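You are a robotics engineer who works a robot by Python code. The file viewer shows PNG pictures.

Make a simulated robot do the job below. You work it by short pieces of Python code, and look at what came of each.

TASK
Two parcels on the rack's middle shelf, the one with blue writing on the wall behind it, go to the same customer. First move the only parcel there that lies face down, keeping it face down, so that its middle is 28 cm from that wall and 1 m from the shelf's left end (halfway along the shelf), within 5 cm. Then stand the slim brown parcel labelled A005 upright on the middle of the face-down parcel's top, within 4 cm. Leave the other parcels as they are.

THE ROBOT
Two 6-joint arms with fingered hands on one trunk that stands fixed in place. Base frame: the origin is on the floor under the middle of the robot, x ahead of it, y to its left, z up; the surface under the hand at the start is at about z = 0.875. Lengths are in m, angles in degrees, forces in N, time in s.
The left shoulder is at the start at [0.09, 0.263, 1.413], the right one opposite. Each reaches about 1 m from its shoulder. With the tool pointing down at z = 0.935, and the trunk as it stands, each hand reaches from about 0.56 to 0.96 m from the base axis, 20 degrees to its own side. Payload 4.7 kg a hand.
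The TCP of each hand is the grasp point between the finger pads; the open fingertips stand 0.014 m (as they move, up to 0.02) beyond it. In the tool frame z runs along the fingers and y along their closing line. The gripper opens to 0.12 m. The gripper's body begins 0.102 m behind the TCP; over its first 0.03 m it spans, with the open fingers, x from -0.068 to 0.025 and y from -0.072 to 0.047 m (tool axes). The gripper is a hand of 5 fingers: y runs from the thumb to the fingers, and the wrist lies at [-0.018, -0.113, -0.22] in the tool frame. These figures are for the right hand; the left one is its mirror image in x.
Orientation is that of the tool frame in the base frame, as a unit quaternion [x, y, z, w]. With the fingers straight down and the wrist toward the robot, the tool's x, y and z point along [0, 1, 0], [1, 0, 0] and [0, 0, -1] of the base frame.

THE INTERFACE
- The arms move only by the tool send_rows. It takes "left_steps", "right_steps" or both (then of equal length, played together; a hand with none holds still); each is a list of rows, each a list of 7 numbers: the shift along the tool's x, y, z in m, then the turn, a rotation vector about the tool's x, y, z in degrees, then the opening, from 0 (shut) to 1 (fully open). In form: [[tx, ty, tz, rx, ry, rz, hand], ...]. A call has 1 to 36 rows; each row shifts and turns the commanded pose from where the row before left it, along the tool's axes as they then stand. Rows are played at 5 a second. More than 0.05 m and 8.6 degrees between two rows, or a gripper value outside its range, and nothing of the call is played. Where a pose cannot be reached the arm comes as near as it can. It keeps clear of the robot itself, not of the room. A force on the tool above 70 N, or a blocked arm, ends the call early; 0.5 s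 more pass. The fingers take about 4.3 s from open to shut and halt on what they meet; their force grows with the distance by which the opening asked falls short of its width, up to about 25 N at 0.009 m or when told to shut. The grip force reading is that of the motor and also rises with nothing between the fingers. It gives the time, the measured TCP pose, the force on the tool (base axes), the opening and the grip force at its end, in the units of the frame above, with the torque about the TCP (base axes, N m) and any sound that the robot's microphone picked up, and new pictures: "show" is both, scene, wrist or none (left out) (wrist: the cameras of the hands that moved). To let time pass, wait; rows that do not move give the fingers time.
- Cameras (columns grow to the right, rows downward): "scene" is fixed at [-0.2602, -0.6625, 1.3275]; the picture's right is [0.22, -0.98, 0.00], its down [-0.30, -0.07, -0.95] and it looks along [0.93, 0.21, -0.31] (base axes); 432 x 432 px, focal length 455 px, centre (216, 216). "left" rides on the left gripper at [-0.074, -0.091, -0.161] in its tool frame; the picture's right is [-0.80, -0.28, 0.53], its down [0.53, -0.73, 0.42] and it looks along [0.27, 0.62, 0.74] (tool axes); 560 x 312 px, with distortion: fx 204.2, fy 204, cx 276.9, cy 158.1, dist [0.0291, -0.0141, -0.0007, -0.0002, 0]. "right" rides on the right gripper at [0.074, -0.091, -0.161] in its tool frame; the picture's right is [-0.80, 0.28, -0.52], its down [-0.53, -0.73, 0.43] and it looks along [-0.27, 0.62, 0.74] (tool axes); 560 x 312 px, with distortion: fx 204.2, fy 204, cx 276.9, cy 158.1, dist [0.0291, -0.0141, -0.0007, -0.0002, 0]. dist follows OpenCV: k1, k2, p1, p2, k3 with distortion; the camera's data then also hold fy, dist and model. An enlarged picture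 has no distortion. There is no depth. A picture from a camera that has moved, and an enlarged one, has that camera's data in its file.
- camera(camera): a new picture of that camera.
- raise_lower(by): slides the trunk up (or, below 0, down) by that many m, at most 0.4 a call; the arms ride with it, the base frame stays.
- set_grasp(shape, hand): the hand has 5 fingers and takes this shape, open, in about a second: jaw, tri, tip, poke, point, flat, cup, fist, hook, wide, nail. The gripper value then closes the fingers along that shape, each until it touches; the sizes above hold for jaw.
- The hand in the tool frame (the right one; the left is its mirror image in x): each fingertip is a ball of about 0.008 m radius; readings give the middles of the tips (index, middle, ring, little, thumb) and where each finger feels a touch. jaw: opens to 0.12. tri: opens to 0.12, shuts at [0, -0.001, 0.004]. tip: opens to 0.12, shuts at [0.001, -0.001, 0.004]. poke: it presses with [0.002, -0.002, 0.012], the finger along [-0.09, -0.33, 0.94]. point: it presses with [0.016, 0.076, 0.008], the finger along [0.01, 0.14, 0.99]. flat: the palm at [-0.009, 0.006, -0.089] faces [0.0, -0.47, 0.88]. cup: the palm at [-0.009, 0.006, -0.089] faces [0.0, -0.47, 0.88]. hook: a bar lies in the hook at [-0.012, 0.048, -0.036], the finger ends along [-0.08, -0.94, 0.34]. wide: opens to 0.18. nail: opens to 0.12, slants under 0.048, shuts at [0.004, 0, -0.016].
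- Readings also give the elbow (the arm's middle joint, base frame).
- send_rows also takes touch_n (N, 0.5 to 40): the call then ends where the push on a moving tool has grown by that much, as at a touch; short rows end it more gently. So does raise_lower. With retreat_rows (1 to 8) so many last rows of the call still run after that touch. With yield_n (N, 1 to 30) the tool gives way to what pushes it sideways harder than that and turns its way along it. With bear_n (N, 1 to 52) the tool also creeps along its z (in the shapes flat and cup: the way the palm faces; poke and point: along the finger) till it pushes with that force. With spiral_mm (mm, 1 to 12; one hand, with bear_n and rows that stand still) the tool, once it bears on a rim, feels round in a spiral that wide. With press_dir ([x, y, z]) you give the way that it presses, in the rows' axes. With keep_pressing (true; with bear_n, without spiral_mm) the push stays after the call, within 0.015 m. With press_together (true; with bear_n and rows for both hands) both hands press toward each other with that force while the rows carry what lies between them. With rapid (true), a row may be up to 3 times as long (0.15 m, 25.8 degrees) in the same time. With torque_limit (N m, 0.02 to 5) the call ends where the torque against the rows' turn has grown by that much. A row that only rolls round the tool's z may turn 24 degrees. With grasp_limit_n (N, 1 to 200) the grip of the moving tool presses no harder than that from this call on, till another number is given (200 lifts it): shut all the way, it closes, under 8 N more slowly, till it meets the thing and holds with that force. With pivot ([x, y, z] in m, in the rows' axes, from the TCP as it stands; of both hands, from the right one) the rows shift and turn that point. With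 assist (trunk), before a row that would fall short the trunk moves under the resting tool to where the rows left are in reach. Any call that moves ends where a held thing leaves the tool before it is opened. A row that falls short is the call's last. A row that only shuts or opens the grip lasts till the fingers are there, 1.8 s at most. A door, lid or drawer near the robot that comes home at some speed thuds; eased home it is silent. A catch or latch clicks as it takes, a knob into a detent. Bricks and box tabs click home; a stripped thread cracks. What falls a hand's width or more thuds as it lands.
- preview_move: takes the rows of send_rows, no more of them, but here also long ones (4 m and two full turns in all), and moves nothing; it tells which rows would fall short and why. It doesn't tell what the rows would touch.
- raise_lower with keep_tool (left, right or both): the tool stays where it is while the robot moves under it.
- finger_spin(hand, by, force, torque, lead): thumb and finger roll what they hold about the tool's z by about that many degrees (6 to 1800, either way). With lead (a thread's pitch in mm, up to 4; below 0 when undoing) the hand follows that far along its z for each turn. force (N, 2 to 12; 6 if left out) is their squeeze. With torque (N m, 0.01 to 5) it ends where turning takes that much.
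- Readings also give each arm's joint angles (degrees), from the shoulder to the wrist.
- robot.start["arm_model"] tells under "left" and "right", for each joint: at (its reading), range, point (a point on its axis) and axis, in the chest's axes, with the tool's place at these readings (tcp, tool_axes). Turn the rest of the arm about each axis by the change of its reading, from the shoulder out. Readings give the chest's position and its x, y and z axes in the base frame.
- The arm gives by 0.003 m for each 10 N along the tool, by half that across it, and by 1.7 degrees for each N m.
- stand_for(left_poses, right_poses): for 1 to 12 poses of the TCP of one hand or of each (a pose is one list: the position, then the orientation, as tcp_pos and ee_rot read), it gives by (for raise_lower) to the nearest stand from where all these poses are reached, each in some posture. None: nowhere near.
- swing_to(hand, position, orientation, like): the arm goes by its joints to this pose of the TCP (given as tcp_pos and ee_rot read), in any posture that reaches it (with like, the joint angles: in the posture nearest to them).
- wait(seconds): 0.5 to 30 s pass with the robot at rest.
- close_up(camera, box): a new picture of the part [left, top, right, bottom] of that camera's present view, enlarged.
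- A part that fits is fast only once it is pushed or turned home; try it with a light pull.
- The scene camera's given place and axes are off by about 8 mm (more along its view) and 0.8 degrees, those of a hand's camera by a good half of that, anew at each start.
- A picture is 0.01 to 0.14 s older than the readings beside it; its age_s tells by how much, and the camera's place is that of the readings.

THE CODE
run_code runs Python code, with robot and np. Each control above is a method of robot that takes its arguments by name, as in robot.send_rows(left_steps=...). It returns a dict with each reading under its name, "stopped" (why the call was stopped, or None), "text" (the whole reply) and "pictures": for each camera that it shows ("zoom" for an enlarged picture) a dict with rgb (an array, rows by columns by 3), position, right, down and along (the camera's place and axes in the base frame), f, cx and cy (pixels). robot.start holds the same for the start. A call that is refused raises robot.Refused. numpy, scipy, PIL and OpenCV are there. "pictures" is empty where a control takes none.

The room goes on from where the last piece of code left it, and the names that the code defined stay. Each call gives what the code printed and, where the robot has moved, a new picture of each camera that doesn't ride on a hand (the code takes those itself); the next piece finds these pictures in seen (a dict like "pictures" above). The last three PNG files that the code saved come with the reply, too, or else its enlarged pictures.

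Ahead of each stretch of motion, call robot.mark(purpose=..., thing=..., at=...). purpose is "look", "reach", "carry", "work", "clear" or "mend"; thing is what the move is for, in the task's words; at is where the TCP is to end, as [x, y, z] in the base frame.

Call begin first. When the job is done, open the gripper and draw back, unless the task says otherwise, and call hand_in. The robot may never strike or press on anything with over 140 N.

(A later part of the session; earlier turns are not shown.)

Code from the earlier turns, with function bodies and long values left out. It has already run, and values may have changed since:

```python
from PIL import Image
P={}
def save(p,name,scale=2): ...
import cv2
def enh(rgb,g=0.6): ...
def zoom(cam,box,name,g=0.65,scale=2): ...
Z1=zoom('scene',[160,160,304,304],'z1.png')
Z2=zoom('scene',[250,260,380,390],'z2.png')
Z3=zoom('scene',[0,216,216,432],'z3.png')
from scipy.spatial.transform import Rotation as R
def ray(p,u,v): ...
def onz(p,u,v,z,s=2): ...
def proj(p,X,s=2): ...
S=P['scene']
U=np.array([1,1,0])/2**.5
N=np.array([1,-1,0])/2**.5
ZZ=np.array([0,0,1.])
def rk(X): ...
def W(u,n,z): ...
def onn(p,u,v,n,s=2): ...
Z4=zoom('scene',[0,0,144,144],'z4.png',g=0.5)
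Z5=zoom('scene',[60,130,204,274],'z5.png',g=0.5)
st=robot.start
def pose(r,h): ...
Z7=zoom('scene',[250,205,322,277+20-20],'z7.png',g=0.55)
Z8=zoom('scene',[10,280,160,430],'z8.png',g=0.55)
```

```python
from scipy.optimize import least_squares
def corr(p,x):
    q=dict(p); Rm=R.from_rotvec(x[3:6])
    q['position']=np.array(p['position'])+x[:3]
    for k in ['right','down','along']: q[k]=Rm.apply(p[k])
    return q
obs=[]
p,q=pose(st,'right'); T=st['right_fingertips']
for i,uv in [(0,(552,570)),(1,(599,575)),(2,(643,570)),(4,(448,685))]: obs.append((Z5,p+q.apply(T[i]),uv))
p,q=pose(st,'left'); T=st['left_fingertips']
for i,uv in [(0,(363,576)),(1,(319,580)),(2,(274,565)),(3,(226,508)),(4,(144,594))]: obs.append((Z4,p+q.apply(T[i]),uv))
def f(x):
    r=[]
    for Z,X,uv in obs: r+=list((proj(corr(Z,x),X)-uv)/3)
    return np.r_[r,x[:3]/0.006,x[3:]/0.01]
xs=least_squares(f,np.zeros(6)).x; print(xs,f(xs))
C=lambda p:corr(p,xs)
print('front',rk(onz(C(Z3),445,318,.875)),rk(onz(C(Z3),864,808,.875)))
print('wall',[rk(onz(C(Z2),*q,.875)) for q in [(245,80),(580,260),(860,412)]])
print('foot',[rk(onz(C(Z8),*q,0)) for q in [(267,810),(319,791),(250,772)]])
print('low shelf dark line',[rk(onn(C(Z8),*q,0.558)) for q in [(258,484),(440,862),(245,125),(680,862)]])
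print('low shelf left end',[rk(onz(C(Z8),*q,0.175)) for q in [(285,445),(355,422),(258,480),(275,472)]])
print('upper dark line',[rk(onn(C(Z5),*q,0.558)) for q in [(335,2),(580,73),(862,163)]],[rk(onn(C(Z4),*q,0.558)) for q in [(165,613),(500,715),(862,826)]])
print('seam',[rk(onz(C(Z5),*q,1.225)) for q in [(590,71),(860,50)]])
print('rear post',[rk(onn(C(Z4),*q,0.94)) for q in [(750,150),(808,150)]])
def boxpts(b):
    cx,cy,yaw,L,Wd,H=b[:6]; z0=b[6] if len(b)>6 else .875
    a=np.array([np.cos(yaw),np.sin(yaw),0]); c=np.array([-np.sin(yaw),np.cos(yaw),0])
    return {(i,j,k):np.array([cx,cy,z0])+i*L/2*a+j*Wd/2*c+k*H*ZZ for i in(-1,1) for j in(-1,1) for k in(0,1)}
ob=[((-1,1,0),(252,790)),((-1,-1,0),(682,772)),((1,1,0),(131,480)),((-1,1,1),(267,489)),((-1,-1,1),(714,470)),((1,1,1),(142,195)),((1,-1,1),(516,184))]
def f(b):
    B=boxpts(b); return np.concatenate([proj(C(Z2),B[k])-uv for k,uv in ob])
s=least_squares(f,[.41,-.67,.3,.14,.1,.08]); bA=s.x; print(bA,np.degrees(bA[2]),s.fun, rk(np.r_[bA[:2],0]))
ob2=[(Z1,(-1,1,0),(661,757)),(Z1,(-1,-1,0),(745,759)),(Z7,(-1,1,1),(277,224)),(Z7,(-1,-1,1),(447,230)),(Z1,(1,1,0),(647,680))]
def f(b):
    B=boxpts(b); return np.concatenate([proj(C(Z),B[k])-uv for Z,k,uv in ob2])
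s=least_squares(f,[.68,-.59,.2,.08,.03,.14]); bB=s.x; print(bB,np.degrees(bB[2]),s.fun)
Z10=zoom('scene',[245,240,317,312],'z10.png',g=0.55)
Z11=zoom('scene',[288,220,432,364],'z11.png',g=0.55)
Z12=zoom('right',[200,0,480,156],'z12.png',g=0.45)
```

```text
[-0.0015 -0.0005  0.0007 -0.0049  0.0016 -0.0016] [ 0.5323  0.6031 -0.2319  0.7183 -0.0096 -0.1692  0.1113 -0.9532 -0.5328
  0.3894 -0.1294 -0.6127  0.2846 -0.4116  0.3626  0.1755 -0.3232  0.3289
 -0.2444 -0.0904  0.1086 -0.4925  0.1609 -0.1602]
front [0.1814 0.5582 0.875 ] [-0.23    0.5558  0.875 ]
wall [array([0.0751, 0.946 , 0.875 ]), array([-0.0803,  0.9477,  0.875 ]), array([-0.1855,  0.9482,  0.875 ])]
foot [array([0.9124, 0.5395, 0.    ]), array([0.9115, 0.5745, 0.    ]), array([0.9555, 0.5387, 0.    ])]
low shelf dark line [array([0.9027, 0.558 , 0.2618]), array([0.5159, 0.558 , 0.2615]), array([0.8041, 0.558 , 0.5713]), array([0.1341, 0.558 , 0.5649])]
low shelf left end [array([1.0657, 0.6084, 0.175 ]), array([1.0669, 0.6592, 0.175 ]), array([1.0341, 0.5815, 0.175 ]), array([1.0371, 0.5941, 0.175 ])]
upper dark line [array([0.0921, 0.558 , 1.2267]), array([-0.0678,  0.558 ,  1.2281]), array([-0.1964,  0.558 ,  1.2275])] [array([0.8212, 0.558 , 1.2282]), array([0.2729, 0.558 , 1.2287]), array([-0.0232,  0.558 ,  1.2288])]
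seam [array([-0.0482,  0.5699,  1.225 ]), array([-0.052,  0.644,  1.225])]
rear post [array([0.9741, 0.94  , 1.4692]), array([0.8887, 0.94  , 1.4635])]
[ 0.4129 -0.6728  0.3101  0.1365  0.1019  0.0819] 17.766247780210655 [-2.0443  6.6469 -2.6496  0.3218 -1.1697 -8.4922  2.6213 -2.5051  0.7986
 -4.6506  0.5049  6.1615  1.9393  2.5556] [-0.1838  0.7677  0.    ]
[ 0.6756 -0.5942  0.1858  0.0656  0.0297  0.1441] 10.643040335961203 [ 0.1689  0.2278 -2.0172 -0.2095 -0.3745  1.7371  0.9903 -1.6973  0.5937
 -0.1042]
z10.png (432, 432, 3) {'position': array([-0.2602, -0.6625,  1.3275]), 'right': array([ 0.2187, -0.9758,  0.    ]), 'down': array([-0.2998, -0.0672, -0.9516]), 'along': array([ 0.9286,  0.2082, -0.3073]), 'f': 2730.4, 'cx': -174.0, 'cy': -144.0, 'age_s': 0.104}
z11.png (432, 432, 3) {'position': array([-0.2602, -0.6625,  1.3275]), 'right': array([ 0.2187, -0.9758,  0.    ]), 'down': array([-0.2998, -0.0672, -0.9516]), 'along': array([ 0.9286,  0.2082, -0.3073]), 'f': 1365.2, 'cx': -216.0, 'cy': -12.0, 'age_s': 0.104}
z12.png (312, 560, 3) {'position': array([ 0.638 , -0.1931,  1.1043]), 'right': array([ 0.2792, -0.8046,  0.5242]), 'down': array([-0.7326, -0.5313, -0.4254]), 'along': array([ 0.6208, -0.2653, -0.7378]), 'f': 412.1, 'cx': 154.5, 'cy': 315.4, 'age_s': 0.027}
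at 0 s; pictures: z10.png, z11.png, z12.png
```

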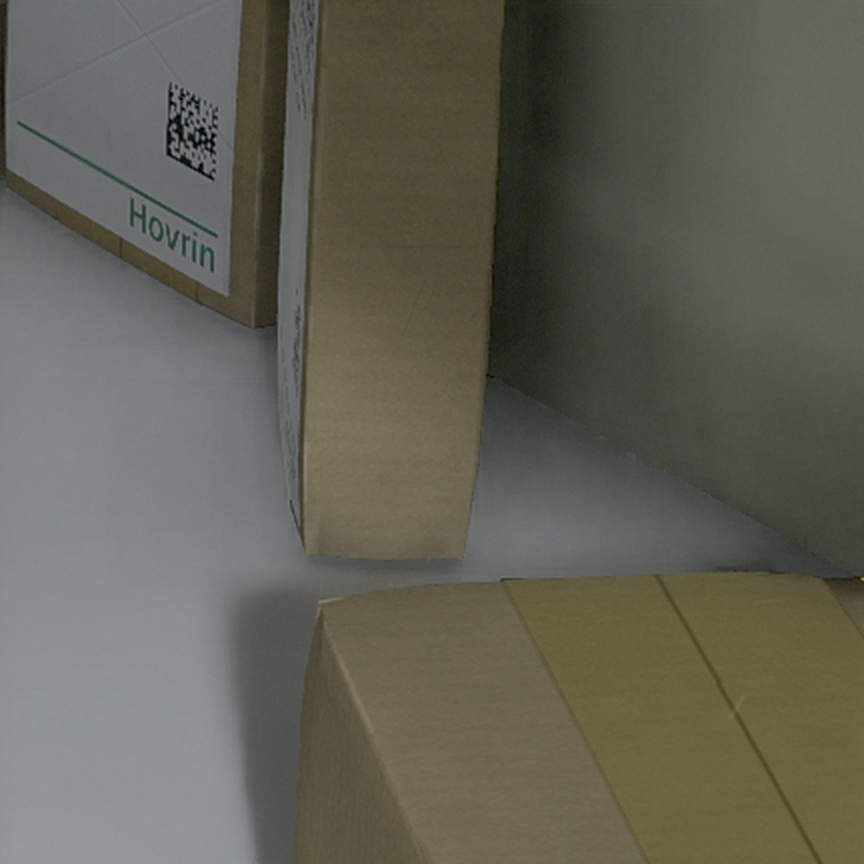

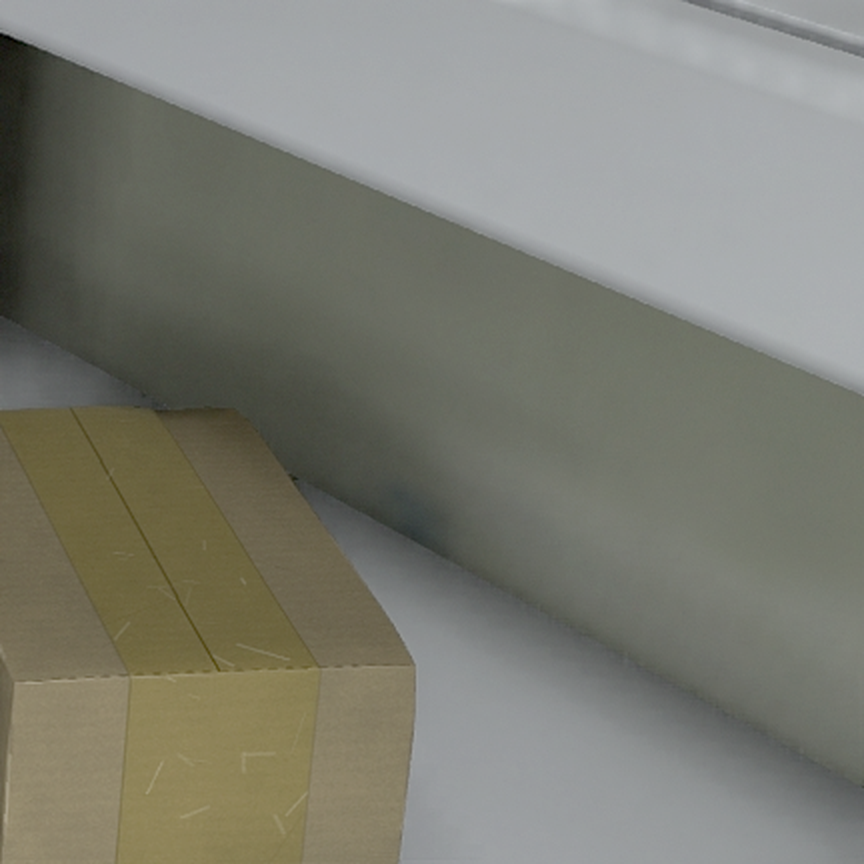

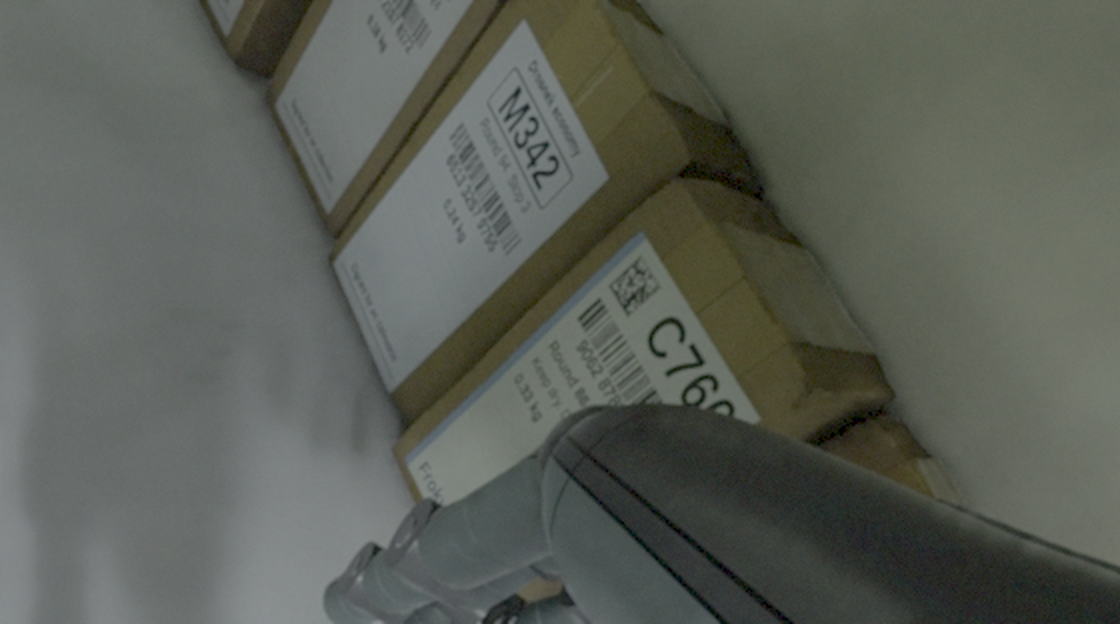

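```python
from scipy.spatial.transform import Slerp
M=st['arm_model']['right']
CH=np.array(st['chest position'])+np.array([0.004,0,-0.005]); CA=np.array(st['chest axes']).T
def fk(qd,dz=0):
    Rm=np.eye(3); t=np.zeros(3); pts=[]
    for i in range(7):
        a=np.array(M['axis'][i]); p=np.array(M['point'][i])
        pts.append(Rm@p+t)
        if np.linalg.norm(a)>0.5:
            Ri=R.from_rotvec(a/np.linalg.norm(a)*np.radians(qd[i]-M['at'][i])).as_matrix()
            t=Rm@(p-Ri@p)+t; Rm=Rm@Ri
    tcp=Rm@np.array(M['tcp'])+t; ax=Rm@np.array(M['tool_axes']).T
    o=CH+[0,0,dz]
    return o+CA@tcp,R.from_matrix(CA@ax),[o+CA@p for p in pts]
def ik(p,q,q0,dz=0):
    def f(x):
        a,b,_=fk(np.insert(x,2,0),dz); return np.r_[a-p,0.3*(b*q.inv()).as_rotvec()]
    s=least_squares(f,np.delete(q0,2)); return np.insert(s.x,2,0),np.abs(s.fun).max()
def ori(yaw,pitch,roll=0):
    # yaw: heading of tool x when fingers are down; pitch: fingers swung forward from straight down
    a=np.radians(yaw); x=np.array([np.cos(a),np.sin(a),0]); z=np.array([0,0,-1.]); y=np.cross(z,x)
    return R.from_matrix(np.c_[x,y,z])*R.from_euler('y',pitch,degrees=True)*R.from_euler('x',roll,degrees=True)
def segdist(a,b,n0,n1,z0,z1):
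    d=9
    for s in np.linspace(0,1,30):
        X=rk(a+(b-a)*s); d=min(d,np.hypot(max(n0-X[1],0,X[1]-n1),max(z0-X[2],0,X[2]-z1)))
    return d
def rep(p,q,q0,dz=0):
    j,e=ik(p,q,q0,dz); _,_,pts=fk(j,dz); cam=p+q.apply([0.08,-0.10,-0.175])
    print('tcp',rk(p),'j',j.round(0),'e%.3f'%e,'elb',rk(pts[3]).round(3),'wr',rk(pts[5]).round(3),'beam: up %.3f fore %.3f cam %.3f'%(segdist(pts[1],pts[3],.54,.575,1.19,1.23),segdist(pts[3],pts[5],.54,.575,1.19,1.23),segdist(cam,cam,.54,.575,1.19,1.23)))
    return j
j0=np.array(st['right_joint angles']); p0,q0=pose(st,'right')
rep(p0,q0,j0)
tA=W(-0.05,0.669,0)
print(tA)
for dz in [0,0.05,-0.05]:
  for pit in [35,45]:
    print('dz',dz,'pitch',pit)
    j=rep(np.array([.413,-.673,.935]),ori(17.8,pit),j0,dz)
    j=rep(tA+[0,0,.948],ori(17.8,pit),j,dz)
  for pit in [55,70]:
    j=rep(np.array([.67,-.594,.985]),ori(10,pit),j,dz)
    j=rep(tA+[0,0,1.08],ori(10,pit),j,dz)
    j=rep(tA+[0,0,1.08],ori(-20,pit),j,dz)
```

```text
tcp [0.326  0.7035 0.9413] j [ 28.  11.   0.  90.   7. -80.   8.] e0.000 elb [-0.009  0.451  1.043] wr [0.234 0.636 1.162] beam: up 0.150 fore 0.057 cam 0.073
[ 0.4377 -0.5084  0.    ]
dz 0 pitch 35
tcp [-0.1838  0.7679  0.935 ] j [-30.  62.   0. 111.   7. -45. 122.] e0.000 elb [-0.493  0.407  1.222] wr [-0.257  0.603  1.105] beam: up 0.133 fore 0.041 cam 0.110
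tcp [-0.05   0.669  0.948] j [-21.  38.   0. 130.  -2. -72. 104.] e0.000 elb [-0.403  0.339  1.075] wr [-0.124  0.504  1.118] beam: up 0.227 fore 0.080 cam 0.053
dz 0 pitch 45
tcp [-0.1838  0.7679  0.935 ] j [-32.  59.   0. 108.  -5. -34. 136.] e0.000 elb [-0.498  0.385  1.213] wr [-0.282  0.59   1.078] beam: up 0.155 fore 0.066 cam 0.105
tcp [-0.05   0.669  0.948] j [-25.  37.   0. 128.  -7. -58. 113.] e0.000 elb [-0.42   0.309  1.081] wr [-0.148  0.491  1.091] beam: up 0.250 fore 0.110 cam 0.062
tcp [0.0537 0.8938 0.985 ] j [  4.  38.   0.  98.  -5. -53. 118.] e0.000 elb [-0.278  0.471  1.065] wr [-0.037  0.692  1.097] beam: up 0.128 fore 0.109 cam 0.185
tcp [-0.05   0.669  1.08 ] j [-24.  48.   0. 144. -10. -75. 132.] e0.000 elb [-0.449  0.371  1.132] wr [-0.141  0.467  1.192] beam: up 0.179 fore 0.073 cam 0.018
tcp [-0.05   0.669  1.08 ] j [  -8.   19.    0.  143.  -38. -102.  115.] e0.000 elb [-0.254  0.319  0.993] wr [-0.028  0.448  1.192] beam: up 0.255 fore 0.092 cam 0.016
tcp [0.0537 0.8938 0.985 ] j [  1.  35.   0.  93. -21. -36. 138.] e0.000 elb [-0.283  0.443  1.049] wr [-0.056  0.679  1.044] beam: up 0.155 fore 0.143 cam 0.173
tcp [-0.05   0.669  1.08 ] j [-30.  41.   0. 138. -26. -56. 144.] e0.000 elb [-0.451  0.306  1.11 ] wr [-0.16   0.454  1.139] beam: up 0.246 fore 0.100 cam 0.032
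tcp [-0.05   0.669  1.08 ] j [-15.  12.   0. 139. -48. -79. 129.] e0.000 elb [-0.26   0.242  0.987] wr [-0.037  0.428  1.139] beam: up 0.300 fore 0.123 cam 0.038
dz 0.05 pitch 35
tcp [-0.1838  0.7679  0.935 ] j [-27.  54.   0. 105.   5. -41. 115.] e0.000 elb [-0.472  0.383  1.219] wr [-0.257  0.603  1.105] beam: up 0.157 fore 0.046 cam 0.110
tcp [-0.05   0.669  0.948] j [-21.  32.   0. 123.  -6. -64. 101.] e0.000 elb [-0.384  0.306  1.103] wr [-0.124  0.504  1.118] beam: up 0.247 fore 0.080 cam 0.053
dz 0.05 pitch 45
tcp [-0.1838  0.7679  0.935 ] j [-29.  52.   0. 101.  -6. -29. 129.] e0.000 elb [-0.476  0.363  1.213] wr [-0.282  0.59   1.078] beam: up 0.177 fore 0.070 cam 0.105
tcp [-0.05   0.669  0.948] j [-25.  31.   0. 120. -10. -50. 110.] e0.000 elb [-0.399  0.281  1.109] wr [-0.148  0.491  1.091] beam: up 0.268 fore 0.110 cam 0.062
tcp [0.0537 0.8938 0.985 ] j [  4.  34.   0.  91. -10. -46. 119.] e0.000 elb [-0.263  0.454  1.097] wr [-0.037  0.692  1.097] beam: up 0.122 fore 0.093 cam 0.185
tcp [-0.05   0.669  1.08 ] j [-26.  40.   0. 137. -14. -66. 127.] e0.000 elb [-0.431  0.321  1.144] wr [-0.141  0.467  1.192] beam: up 0.224 fore 0.073 cam 0.018
tcp [-0.05   0.669  1.08 ] j [-12.  15.   0. 137. -40. -91. 120.] e0.000 elb [-0.257  0.272  1.037] wr [-0.028  0.448  1.192] beam: up 0.280 fore 0.092 cam 0.016
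tcp [0.0537 0.8938 0.985 ] j [  1.  32.   0.  86. -30. -30. 143.] e0.000 elb [-0.265  0.43   1.085] wr [-0.056  0.679  1.044] beam: up 0.146 fore 0.122 cam 0.173
tcp [-0.05   0.669  1.08 ] j [-30.  34.   0. 131. -30. -47. 143.] e0.000 elb [-0.429  0.267  1.132] wr [-0.16   0.454  1.139] beam: up 0.277 fore 0.100 cam 0.032
tcp [-0.05   0.669  1.08 ] j [-18.   9.   0. 132. -52. -71. 135.] e0.000 elb [-0.26   0.21   1.038] wr [-0.037  0.428  1.139] beam: up 0.317 fore 0.123 cam 0.038
dz -0.05 pitch 35
tcp [-0.1838  0.7679  0.935 ] j [-34.  72.   0. 117.   8. -47. 132.] e0.000 elb [-0.505  0.437  1.242] wr [-0.257  0.603  1.105] beam: up 0.103 fore 0.025 cam 0.110
tcp [-0.05   0.669  0.948] j [-19.  45.   0. 136.   2. -79. 109.] e0.000 elb [-0.421  0.38   1.057] wr [-0.124  0.504  1.118] beam: up 0.202 fore 0.080 cam 0.053
dz -0.05 pitch 45
tcp [-0.1838  0.7679  0.935 ] j [-36.  69.   0. 114.  -5. -38. 146.] e0.000 elb [-0.513  0.414  1.229] wr [-0.282  0.59   1.078] beam: up 0.126 fore 0.052 cam 0.105
tcp [-0.05   0.669  0.948] j [-25.  44.   0. 134.  -4. -65. 117.] e0.000 elb [-0.441  0.347  1.063] wr [-0.148  0.491  1.091] beam: up 0.226 fore 0.110 cam 0.062
tcp [0.0537 0.8938 0.985 ] j [  5.  42.   0. 103.  -1. -60. 118.] e0.000 elb [-0.291  0.493  1.036] wr [-0.037  0.692  1.097] beam: up 0.133 fore 0.123 cam 0.185
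tcp [-0.05   0.669  1.08 ] j [-22.  59.   0. 149.  -4. -83. 139.] e0.000 elb [-0.462  0.428  1.139] wr [-0.141  0.467  1.192] beam: up 0.123 fore 0.073 cam 0.018
tcp [-0.05   0.669  1.08 ] j [  -1.   24.    0.  149.  -36. -114.  111.] e0.000 elb [-0.246  0.38   0.957] wr [-0.028  0.448  1.192] beam: up 0.229 fore 0.092 cam 0.016
tcp [0.0537 0.8938 0.985 ] j [  1.  39.   0. 100. -15. -43. 135.] e0.000 elb [-0.299  0.461  1.017] wr [-0.056  0.679  1.044] beam: up 0.161 fore 0.158 cam 0.173
tcp [-0.05   0.669  1.08 ] j [-29.  50.   0. 145. -21. -65. 148.] e0.000 elb [-0.47   0.357  1.101] wr [-0.16   0.454  1.139] beam: up 0.204 fore 0.100 cam 0.032
tcp [-0.05   0.669  1.08 ] j [-11.  16.   0. 146. -45. -90. 123.] e0.000 elb [-0.257  0.289  0.939] wr [-0.037  0.428  1.139] beam: up 0.280 fore 0.123 cam 0.038
at 0 s; pictures: none, as the robot has not moved
```

```python
robot.mark(purpose='reach',thing='the face-down parcel',at=[0.405,-0.675,0.94])
r=robot.set_grasp(shape='wide',hand='right'); print(r['text'])
aA=np.array([np.cos(bA[2]),np.sin(bA[2]),0])
for pit in [35,40,45,50]:
  for roll in [0,-8,8]:
    print(pit,roll,end=' ')
    j=rep(np.array([.413,-.673,.941])-0.008*aA,ori(17.8,pit,roll),j0)
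Z13=zoom('scene',[100,160,196,256],'z13.png',g=0.45)
r=robot.camera(camera='right'); p=r['pictures']['right']; Image.fromarray(enh(p['rgb'],.5)).resize((1120,624),Image.LANCZOS).save('r.png'); PR1=p
```

```text
time: 0.9
left_tcp_pos: [0.7084, -0.0358, 1.2648]
left_ee_rot: [0.707, 0.707, 0.001, 0.0]
left_force: [-0.5, -0.2, 0.0]
left_moment: [-0.02, -0.02, 0.01]
left_finger_gap: 0.1195
left_gripper_force: 0.0
left_shape: jaw
left_fingertips: [[-0.0065, 0.0677, 0.0044], [0.0127, 0.0674, 0.0051], [0.0328, 0.0688, -0.0002], [0.051, 0.0675, -0.0218], [-0.0002, -0.0688, 0.0032]]
left_joint angles: [63.6, -15.6, 0.0, 91.6, -18.1, -115.9, 16.4]
left_elbow: [0.4274, 0.0796, 1.2242]
right_tcp_pos: [0.728, -0.2672, 0.9409]
right_ee_rot: [0.707, 0.707, 0.0, -0.001]
right_force: [-0.2, -0.2, 0.2]
right_moment: [-0.01, 0.07, 0.02]
right_finger_gap: 0.1783
right_gripper_force: 0.0
right_shape: wide
right_fingertips: [[0.0072, 0.0971, -0.0187], [-0.0126, 0.0952, -0.0158], [-0.0329, 0.0947, -0.0193], [-0.0522, 0.0893, -0.0407], [0.0005, -0.0986, -0.0182]]
right_joint angles: [27.9, 10.5, 0.0, 90.5, 7.1, -80.2, 8.1]
right_elbow: [0.307, -0.3267, 1.047]
trunk travel left (down, up): [-0.878, 0.062]
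chest position: [0.0062, -0.0027, 1.402]
chest axes: [[1.0, 0.0, -0.0047], [0.0, 1.0, 0.0013], [0.0047, -0.0013, 1.0]]
35 0 tcp [-0.191   0.7643  0.941 ] j [-32.  64.   0. 112.   6. -44. 125.] e0.000 elb [-0.499  0.408  1.237] wr [-0.264  0.599  1.111] beam: up 0.132 fore 0.033 cam 0.103
35 -8 tcp [-0.191   0.7643  0.941 ] j [-30.  58.   0. 115.  -4. -53. 126.] e0.000 elb [-0.489  0.388  1.198] wr [-0.242  0.577  1.097] beam: up 0.152 fore 0.065 cam 0.099
35 8 tcp [-0.191   0.7643  0.941 ] j [-33.  68.   0. 108.  20. -35. 119.] e0.000 elb [-0.503  0.425  1.267] wr [-0.286  0.624  1.122] beam: up 0.120 fore 0.006 cam 0.115
40 0 tcp [-0.191   0.7643  0.941 ] j [-33.  63.   0. 111.   1. -39. 131.] e0.000 elb [-0.503  0.397  1.233] wr [-0.277  0.592  1.098] beam: up 0.143 fore 0.046 cam 0.100
40 -8 tcp [-0.191   0.7643  0.941 ] j [-31.  57.   0. 113.  -9. -48. 132.] e0.000 elb [-0.492  0.377  1.196] wr [-0.253  0.571  1.085] beam: up 0.163 fore 0.076 cam 0.097
40 8 tcp [-0.191   0.7643  0.941 ] j [-34.  67.   0. 107.  14. -29. 124.] e0.000 elb [-0.507  0.414  1.262] wr [-0.3    0.617  1.109] beam: up 0.130 fore 0.019 cam 0.110
45 0 tcp [-0.191   0.7643  0.941 ] j [-34.  61.   0. 109.  -6. -34. 138.] e0.000 elb [-0.505  0.385  1.227] wr [-0.289  0.586  1.084] beam: up 0.155 fore 0.059 cam 0.098
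45 -8 tcp [-0.191   0.7643  0.941 ] j [-32.  56.   0. 112. -15. -43. 139.] e0.000 elb [-0.494  0.366  1.192] wr [-0.264  0.566  1.072] beam: up 0.174 fore 0.088 cam 0.096
45 8 tcp [-0.191   0.7643  0.941 ] j [-35.  65.   0. 105.   7. -24. 132.] e0.000 elb [-0.509  0.403  1.253] wr [-0.312  0.61   1.094] beam: up 0.139 fore 0.033 cam 0.107
50 0 tcp [-0.191   0.7643  0.941 ] j [-35.  59.   0. 107. -14. -29. 147.] e0.000 elb [-0.505  0.374  1.218] wr [-0.299  0.581  1.069] beam: up 0.166 fore 0.074 cam 0.098
50 -8 tcp [-0.191   0.7643  0.941 ] j [-33.  54.   0. 110. -21. -39. 147.] e0.000 elb [-0.494  0.356  1.186] wr [-0.274  0.561  1.058] beam: up 0.185 fore 0.101 cam 0.097
50 8 tcp [-0.191   0.7643  0.941 ] j [-35.  63.   0. 103.  -4. -18. 142.] e0.000 elb [-0.51   0.391  1.243] wr [-0.323  0.604  1.078] beam: up 0.149 fore 0.049 cam 0.105
z13.png (432, 432, 3) {'position': array([-0.2602, -0.6625,  1.3275]), 'right': array([ 0.2187, -0.9758,  0.    ]), 'down': array([-0.2998, -0.0672, -0.9516]), 'along': array([ 0.9286,  0.2082, -0.3073]), 'f': 2047.8, 'cx': 522.0, 'cy': 252.0, 'age_s': 0.07}
at 1 s; pictures: scene, z13.png, r.png
```

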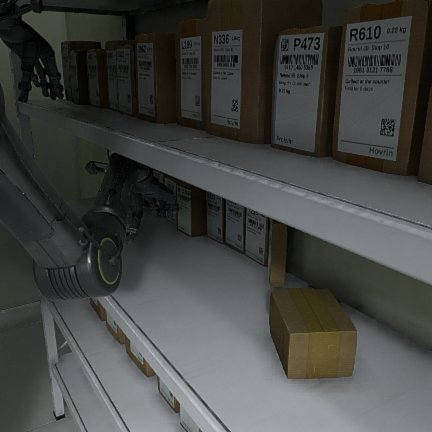

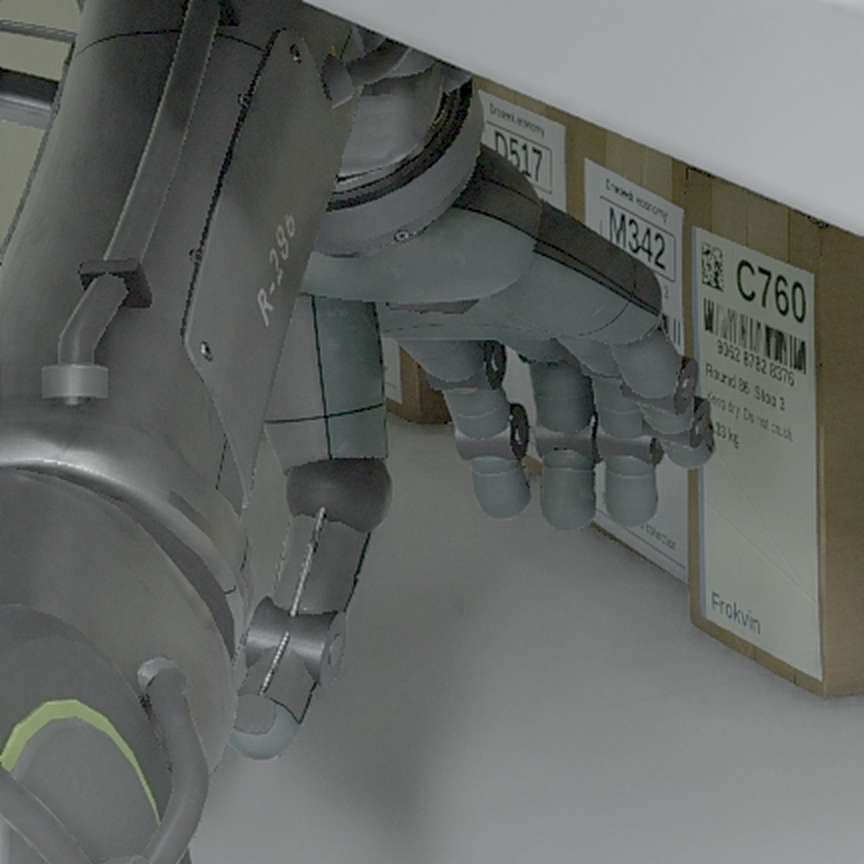

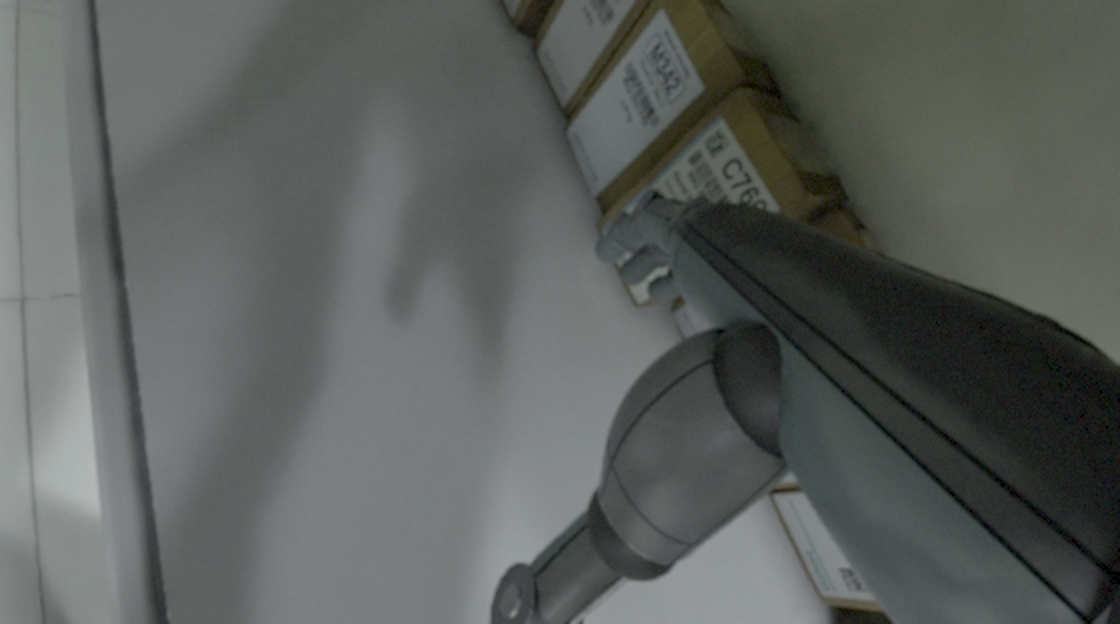

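```python
def toolray(Z,uv,h):
    p,q=pose(st,h); o,d=ray(C(Z),uv[0]/2,uv[1]/2); o=q.inv().apply(o-p); d=q.inv().apply(d)
    if h=='left': o=o*[-1,1,1]; d=d*[-1,1,1]
    return o,d
def tri(rs):
    A=np.zeros((3,3));b=np.zeros(3)
    for o,d in rs: m=np.eye(3)-np.outer(d,d); A+=m; b+=m@o
    X=np.linalg.solve(A,b); return X,[round(float(np.linalg.norm(np.cross(X-o,d))),4) for o,d in rs]
for nme,a,b in [('idx PIP',(531,484),(333,460)),('idx DIP',(545,538),(352,532)),('idx tip',(552,570),(363,576)),('ring PIP',(635,460),(250,433)),('ring DIP',(641,530),(268,514)),('th IP',(447,613),(150,520)),('th MCP',(448,510),(165,402)),('th tip',(448,685),(144,594))]:
    print(nme,tri([toolray(Z5,a,'right'),toolray(Z4,b,'left')]))
```

```text
idx PIP (array([ 0.0094,  0.0502, -0.0412]), [0.0002, 0.0002])
idx DIP (array([ 0.0082,  0.061 , -0.0135]), [0.0, 0.0])
idx tip (array([0.0078, 0.067 , 0.0035]), [0.0005, 0.0005])
ring PIP (array([-0.0332,  0.0618, -0.0513]), [0.0, 0.0])
ring DIP (array([-0.0329,  0.0673, -0.0191]), [0.0008, 0.0008])
th IP (array([ 0.0022, -0.0621, -0.0229]), [0.0003, 0.0003])
th MCP (array([ 0.0051, -0.0499, -0.062 ]), [0.001, 0.001])
th tip (array([ 0.0006, -0.0691,  0.0034]), [0.0005, 0.0005])
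at 1 s; pictures: none, as the robot has not moved
```

```python
def handpts(g):
    # spheres in tool frame for an opening g (m)
    yt=g/2+0.008; zt=0.004-0.022*max(0,(g-0.12)/0.06)**1.3; k=(g-0.12)
    H=[('tip',[0.007,yt,zt],.009),('tip',[-0.013,yt,zt],.009),('tip',[-0.033,yt,zt-.003],.009),('tip',[-0.051,yt-.003,zt-.024],.009),('thumb',[0,-yt,zt],.01)]
    for x in [0.01,-0.012,-0.033,-0.054]:
        H+=[('pip',[x,0.06+0.25*k,-0.05-0.2*k],.011),('mcp',[x*1.05,0.028,-0.088],.014),('palm',[x*0.9,-0.005,-0.115],.018),('palm',[x*0.8,-0.04,-0.14],.022)]
    H+=[('thumb',[0.002,-0.062-0.35*k,-0.023-0.15*k],.013),('thumb',[0.005,-0.05-.15*k,-0.062],.015),('wrist',[-0.018,-0.07,-0.165],.042),('wrist',[-0.018,-0.113,-0.22],.042),('cam',[0.079,-0.103,-0.176],.022)]
    return H
def dbox(X,b):
    cx,cy,yaw,L,Wd,H=b[:6]; z0=b[6] if len(b)>6 else .875
    d=R.from_euler('z',-yaw).apply(X-[cx,cy,z0+H/2]); e=np.abs(d)-[L/2,Wd/2,H/2]
    return np.linalg.norm(np.maximum(e,0))+min(e.max(),0)
def rb(u0,u1,n0,n1,z0,z1):
    c=W((u0+u1)/2,(n0+n1)/2,0); return [c[0],c[1],np.pi/4,u1-u0,n1-n0,z1-z0,z0]
OB={'beam':rb(-1.05,.95,.54,.575,1.19,1.23),'board':rb(-1.05,.95,.54,.95,1.208,1.23),'shelf':rb(-1.05,.95,.54,.95,.84,.875),'wall':rb(-1.5,1.5,.947,1.2,0,2),'row':rb(.11,.9,.915,.95,.875,1.05),'C760':rb(.39,.9,.868,.95,.875,1.05)}
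def check(path,j,obs,g,verbose=True):
    for i,(p,q) in enumerate(path):
        gi=g[i] if hasattr(g,'__len__') else g
        j,e=ik(p,q,j,DZ); _,_,pts=fk(j,DZ)
        Sx=[(n,p+q.apply(x),r) for n,x,r in handpts(gi)]+[('fore',pts[3]+(pts[5]-pts[3])*s,.04) for s in np.linspace(0,1,14)]+[('elbow',pts[3],.07)]
        out=[]
        for on,b in obs.items():
            d,n=min((dbox(X,b)-r,n) for n,X,r in Sx)
            if d<0.05: out.append('%s-%s %.3f'%(on,n,d))
        if verbose: print(i,rk(p).round(3),np.delete(j,2).round(0),'; '.join(out))
    return j
DZ=0
from scipy.interpolate import PchipInterpolator
def ease(n):
    t=np.arange(1,n+1)/n; return 0.75*(3*t**2-2*t**3)+0.25*t
def curve(keys,ts,n):
    # keys: [x,y,z,yaw,pitch,roll]
    f=PchipInterpolator(ts,np.array(keys,float)); return [(k[:3],ori(*k[3:6])) for k in f(ease(n))]
def rows(cur,path,g):
    out=[]; p,q=cur
    for i,(p2,q2) in enumerate(path):
        gi=g[i] if hasattr(g,'__len__') else g
        out.append([*map(float,q.inv().apply(p2-p)),*map(float,(q.inv()*q2).as_rotvec(degrees=True)),float(gi)]); p,q=p2,q2
    a=np.array(out); print('max step',np.linalg.norm(a[:,:3],axis=1).max(),np.linalg.norm(a[:,3:6],axis=1).max())
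    return out
cur=pose(r0:=robot.start,'right')
cA=np.array([bA[0],bA[1],0]); sA=np.array([-aA[1],aA[0],0])
Kpre=np.r_[cA+0.008*sA+[0,0,.965],17.8,42,-17]
path1=curve([[*cur[0],90,0,0],[0.56,-0.44,.952,58,22,-20],Kpre],[0,.48,1],19)
j=check(path1,j0,dict(OB,A=bA,B=bB),0.178)
Kg=np.r_[cA+[0,0,.943],17.8,42,-4]
j=check(curve([Kpre,Kg],[0,1],4),j,dict(OB,A=bA,B=bB),0.178)
rw=rows(cur,path1,1)
print(robot.preview_move(right_steps=rw)['text'])
```

```text
0 [0.316 0.703 0.942] [ 26.  11.  93.   8. -80.  10.] beam-fore 0.018; board-wrist 0.007
1 [0.301 0.702 0.942] [ 24.  12.  96.   8. -78.  12.] beam-fore 0.018; board-wrist 0.011
2 [0.281 0.701 0.943] [ 20.  13. 100.   9. -77.  15.] beam-wrist 0.018; board-wrist 0.017
3 [0.257 0.7   0.944] [ 16.  15. 104.   9. -74.  20.] beam-wrist 0.017; board-wrist 0.024
4 [0.229 0.7   0.945] [ 12.  17. 108.   8. -71.  25.] beam-wrist 0.019; board-wrist 0.033
5 [0.197 0.7   0.947] [  7.  19. 112.   7. -67.  32.] beam-wrist 0.025; board-wrist 0.043
6 [0.164 0.701 0.948] [  2.  21. 115.   4. -63.  39.] beam-wrist 0.034
7 [0.129 0.703 0.95 ] [ -2.  23. 118.   1. -60.  48.] beam-wrist 0.041
8 [0.093 0.706 0.952] [ -6.  26. 120.  -2. -58.  58.] beam-wrist 0.046
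9 [0.057 0.71  0.953] [-10.  30. 121.  -4. -57.  67.] beam-wrist 0.049
10 [0.02  0.716 0.955] [-13.  33. 122.  -7. -57.  78.] 
11 [-0.015  0.721  0.957] [-17.  36. 122. -10. -56.  88.] A-tip 0.032
12 [-0.049  0.728  0.958] [-20.  39. 122. -12. -56.  97.] A-tip 0.020
13 [-0.08   0.735  0.96 ] [-22.  42. 122. -15. -57. 106.] A-tip 0.017
14 [-0.109  0.741  0.961] [-25.  45. 121. -17. -57. 115.] A-tip 0.016
15 [-0.134  0.748  0.963] [-26.  47. 120. -18. -58. 121.] A-tip 0.015
16 [-0.155  0.753  0.964] [-28.  49. 119. -19. -58. 127.] A-tip 0.017
17 [-0.17   0.758  0.964] [-29.  50. 119. -19. -58. 131.] A-tip 0.019
18 [-0.18   0.761  0.965] [-29.  51. 118. -19. -59. 133.] A-tip 0.024
0 [-0.181  0.762  0.961] [-30.  53. 117. -17. -56. 134.] beam-fore 0.050; A-tip 0.022
1 [-0.182  0.764  0.954] [-31.  55. 115. -13. -51. 134.] beam-fore 0.040; A-pip 0.017
2 [-0.183  0.766  0.947] [-31.  58. 113.  -8. -46. 134.] beam-fore 0.030; board-fore 0.045; A-pip 0.013
3 [-0.184  0.768  0.943] [-32.  59. 112.  -6. -42. 134.] beam-fore 0.024; board-fore 0.040; A-pip 0.012
max step 0.03661888095638118 6.440884079550765
every row is in reach
right fingertips at the last pose, as now bent (base frame): [[0.412, -0.755, 1.004], [0.398, -0.759, 0.99], [0.383, -0.762, 0.978], [0.353, -0.759, 0.979], [0.386, -0.567, 0.957]]
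at 1 s; pictures: scene
```

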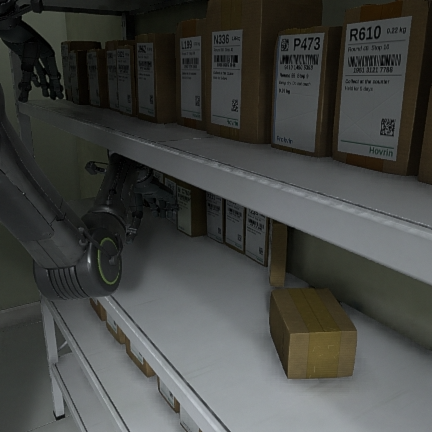

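```python
def brief(r):
    p,q=pose(r,'right')
    print('t',r['time'],'stopped',r['stopped'],'tcp',p,rk(p),'F',r['right_force'],'M',r['right_moment'],'gap',r['right_finger_gap'],'grip',r['right_gripper_force'])
    print('joints',r['right_joint angles'],'elbow',rk(np.array(r['right_elbow'])),'chest',r['chest position'],'left',r['left_tcp_pos'],r['left_force'])
    print('tips',r['right_fingertips'])
    for l in r['text'].split('\n'):
        if any(w in l for w in ['touch','sound','short','stop','heard']): print(l)
def show(p,name,g=.55):
    im=Image.fromarray(enh(p['rgb'],g)); im.resize((im.width*2,im.height*2),Image.LANCZOS).save(name)
def overlay(p,boxes,name,g=.55):
    im=cv2.resize(enh(p['rgb'],g),None,fx=2,fy=2,interpolation=cv2.INTER_CUBIC)
    for b in boxes:
        for k,X in boxpts(b).items():
            if (X-p['position'])@p['along']>0.02:
                uv=proj(p,X)
                if np.abs(uv).max()<5000: cv2.circle(im,(int(uv[0]),int(uv[1])),3,(255,0,0) if k[2] else (0,255,255),1)
    Image.fromarray(im).save(name)
Kpre=np.r_[cA+0.008*sA+[0,0,.969],17.8,42,-17]
path1=curve([[*cur[0],90,0,0],[0.678,-0.318,.941,81,7,-12],[0.56,-0.44,.957,58,23,-20],Kpre],[0,.16,.48,1],20)
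j=check(path1,j0,dict(OB,A=bA,B=bB),0.178)
rw=rows(cur,path1,1)
robot.mark(purpose='reach',thing='the face-down parcel',at=list(map(float,Kg[:3])))
r=robot.send_rows(right_steps=rw,show='both'); brief(r); r1=r
PR2=r['pictures']['right']; overlay(PR2,[bA,bB],'r.png'); overlay(C(r['pictures']['scene']),[bA,bB],'s.png')
```

```text
0 [0.318 0.704 0.941] [ 26.  11.  92.   7. -79.   9.] beam-fore 0.018; board-wrist 0.008
1 [0.306 0.704 0.941] [ 24.  12.  95.   8. -77.  11.] beam-fore 0.020; board-wrist 0.014
2 [0.29  0.704 0.941] [ 20.  13.  99.   8. -74.  14.] beam-wrist 0.021; board-wrist 0.023
3 [0.27  0.704 0.941] [ 17.  14. 102.   8. -71.  17.] beam-wrist 0.023; board-wrist 0.032
4 [0.245 0.704 0.941] [ 13.  15. 106.   7. -68.  22.] beam-wrist 0.026; board-wrist 0.040
5 [0.216 0.704 0.943] [  9.  17. 110.   7. -66.  28.] beam-wrist 0.030; board-wrist 0.046; shelf-thumb 0.050
6 [0.183 0.704 0.946] [  4.  20. 113.   5. -63.  36.] beam-wrist 0.034; shelf-thumb 0.050
7 [0.147 0.704 0.951] [ -0.  22. 117.   3. -61.  44.] beam-wrist 0.038
8 [0.11  0.705 0.955] [ -4.  25. 119.   0. -59.  54.] beam-wrist 0.042
9 [0.075 0.708 0.958] [ -8.  29. 121.  -2. -58.  64.] beam-wrist 0.044
10 [0.039 0.713 0.96 ] [-12.  32. 122.  -5. -57.  73.] beam-wrist 0.046
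11 [0.004 0.718 0.962] [-15.  35. 123.  -8. -57.  83.] beam-wrist 0.048; A-pip 0.045
12 [-0.029  0.723  0.964] [-18.  38. 123. -11. -56.  93.] A-tip 0.031
13 [-0.061  0.729  0.965] [-21.  41. 123. -13. -57. 102.] beam-cam 0.050; A-tip 0.023
14 [-0.09   0.736  0.967] [-23.  44. 122. -15. -57. 110.] beam-cam 0.048; A-tip 0.022
15 [-0.116  0.742  0.967] [-25.  46. 122. -17. -57. 117.] beam-cam 0.048; A-tip 0.021
16 [-0.139  0.748  0.968] [-27.  48. 121. -18. -58. 123.] beam-cam 0.049; A-tip 0.019
17 [-0.157  0.753  0.969] [-28.  50. 120. -18. -58. 128.] A-tip 0.022
18 [-0.171  0.758  0.969] [-29.  51. 119. -19. -59. 131.] A-tip 0.023
19 [-0.18   0.761  0.969] [-30.  52. 119. -19. -59. 134.] A-tip 0.027
max step 0.03687360438662373 6.50107856417736
t 6.2 stopped None tcp [ 0.41   -0.6639  0.9683] [-0.1795  0.7594  0.9683] F [-0.6, -0.5, 0.0] M [0.0, 0.02, 0.0] gap 0.1798 grip 0.0
joints [-29.5, 51.1, 0.0, 118.7, -19.8, -58.8, 133.6] elbow [-0.4774  0.3567  1.1656] chest [0.0044, -0.0041, 1.4011] left [0.7083, -0.0358, 1.2647] [-0.3, 0.3, -0.4]
tips [[0.0073, 0.0978, -0.0196], [-0.0127, 0.0984, -0.0194], [-0.0335, 0.0993, -0.0235], [-0.0545, 0.092, -0.0452], [-0.0003, -0.0998, -0.0191]]
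at 6 s; pictures: scene, r.png, s.png
```

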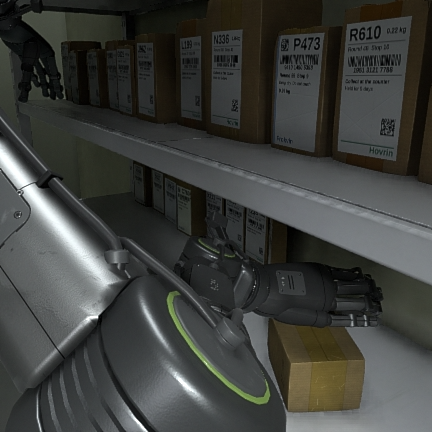

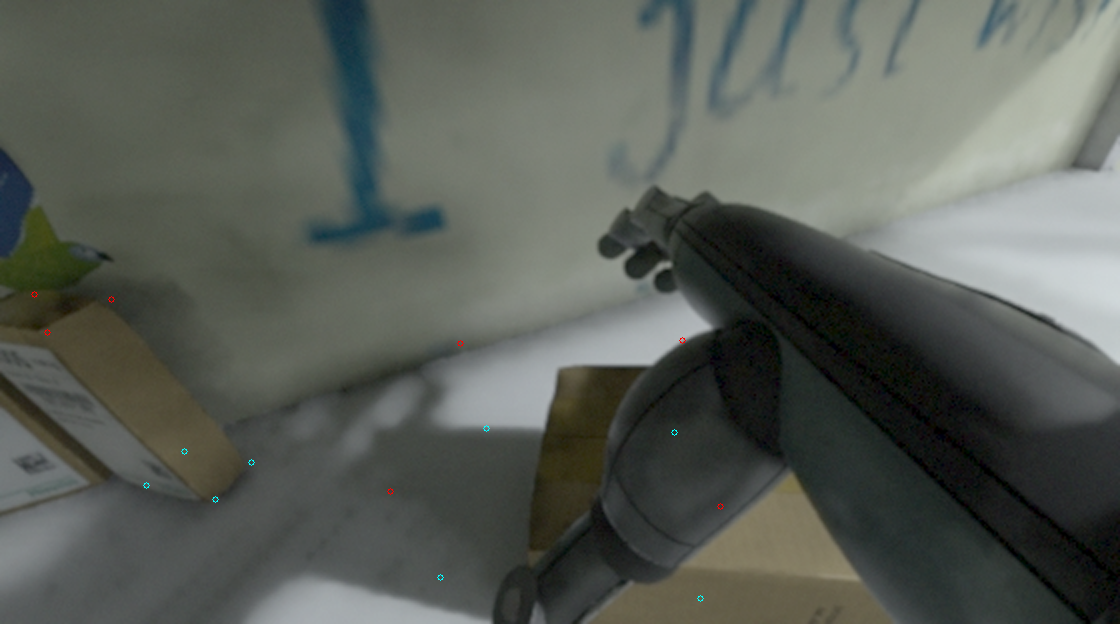

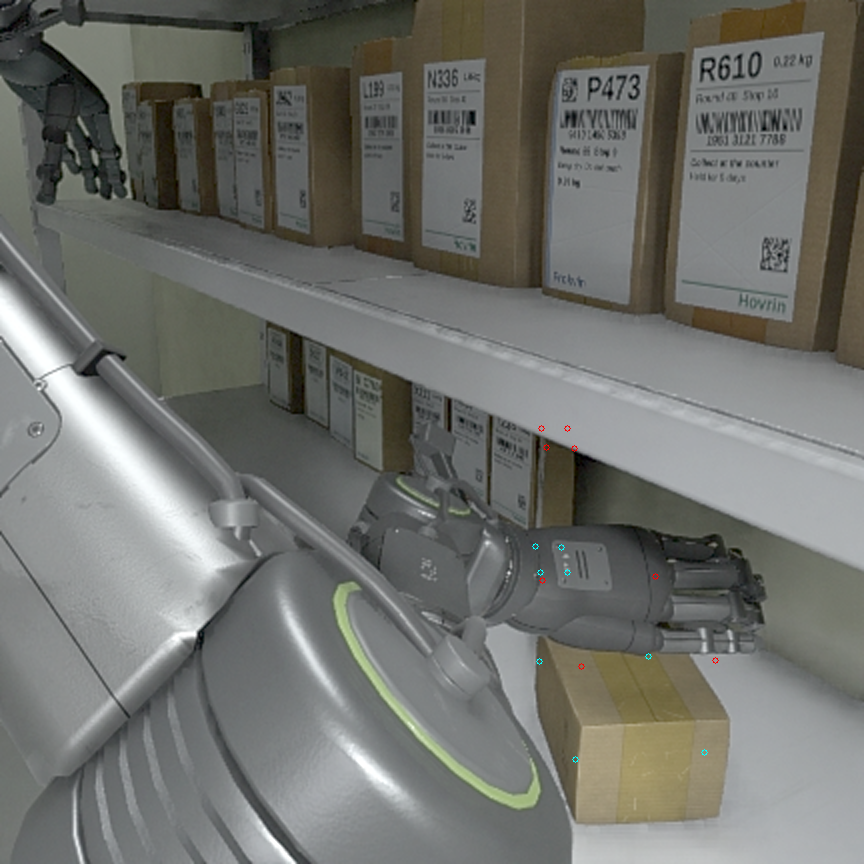

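```python
print(r['text'])
Z14=zoom('scene',[256,290,386,420],'z14.png',g=0.6)
Z15=zoom('right',[230,160,480,300],'z15.png',g=0.6)
Z16=zoom('right',[0,140,200,260],'z16.png',g=0.55)
```

```text
time: 6.2
left_tcp_pos: [0.7083, -0.0358, 1.2647]
left_ee_rot: [0.707, 0.707, 0.001, 0.0]
left_force: [-0.3, 0.3, -0.4]
left_moment: [-0.01, 0.02, 0.0]
left_finger_gap: 0.1195
left_gripper_force: 0.0
left_shape: jaw
left_fingertips: [[-0.0065, 0.0677, 0.0044], [0.0127, 0.0674, 0.0051], [0.0328, 0.0688, -0.0002], [0.051, 0.0675, -0.0218], [-0.0002, -0.0688, 0.0032]]
left_joint angles: [63.6, -15.2, 0.0, 91.3, -17.5, -115.7, 16.6]
left_elbow: [0.4268, 0.0822, 1.2188]
right_tcp_pos: [0.41, -0.6639, 0.9683]
right_ee_rot: [0.919, 0.091, 0.374, 0.082]
right_force: [-0.6, -0.5, 0.0]
right_moment: [0.0, 0.02, 0.0]
right_finger_gap: 0.1798
right_gripper_force: 0.0
right_shape: wide
right_fingertips: [[0.0073, 0.0978, -0.0196], [-0.0127, 0.0984, -0.0194], [-0.0335, 0.0993, -0.0235], [-0.0545, 0.092, -0.0452], [-0.0003, -0.0998, -0.0191]]
right_joint angles: [-29.5, 51.1, 0.0, 118.7, -19.8, -58.8, 133.6]
right_elbow: [-0.0854, -0.5898, 1.1656]
right joints allow a turn about the tool's z of: [60.0, -70.0]
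trunk travel left (down, up): [-0.878, 0.062]
chest position: [0.0044, -0.0041, 1.4011]
chest axes: [[1.0, 0.0, -0.0028], [0.0, 1.0, 0.0027], [0.0028, -0.0027, 1.0]]
z14.png (432, 432, 3) {'position': array([-0.2602, -0.6625,  1.3275]), 'right': array([ 0.2187, -0.9758,  0.    ]), 'down': array([-0.2998, -0.0672, -0.9516]), 'along': array([ 0.9286,  0.2082, -0.3073]), 'f': 1512.2, 'cx': -132.9, 'cy': -245.9, 'age_s': 0.099}
z15.png (312, 560, 3) {'position': array([ 0.3392, -0.5454,  1.1128]), 'right': array([-0.906 , -0.4092, -0.1084]), 'down': array([-0.1533,  0.5558, -0.817 ]), 'along': array([ 0.3946, -0.7236, -0.5664]), 'f': 458.7, 'cx': 106.9, 'cy': -4.4, 'age_s': 0.022}
z16.png (312, 560, 3) {'position': array([ 0.3392, -0.5454,  1.1128]), 'right': array([-0.906 , -0.4092, -0.1084]), 'down': array([-0.1533,  0.5558, -0.817 ]), 'along': array([ 0.3946, -0.7236, -0.5664]), 'f': 528.8, 'cx': 737.4, 'cy': 46.5, 'age_s': 0.022}
at 6 s; pictures: z14.png, z15.png, z16.png
```

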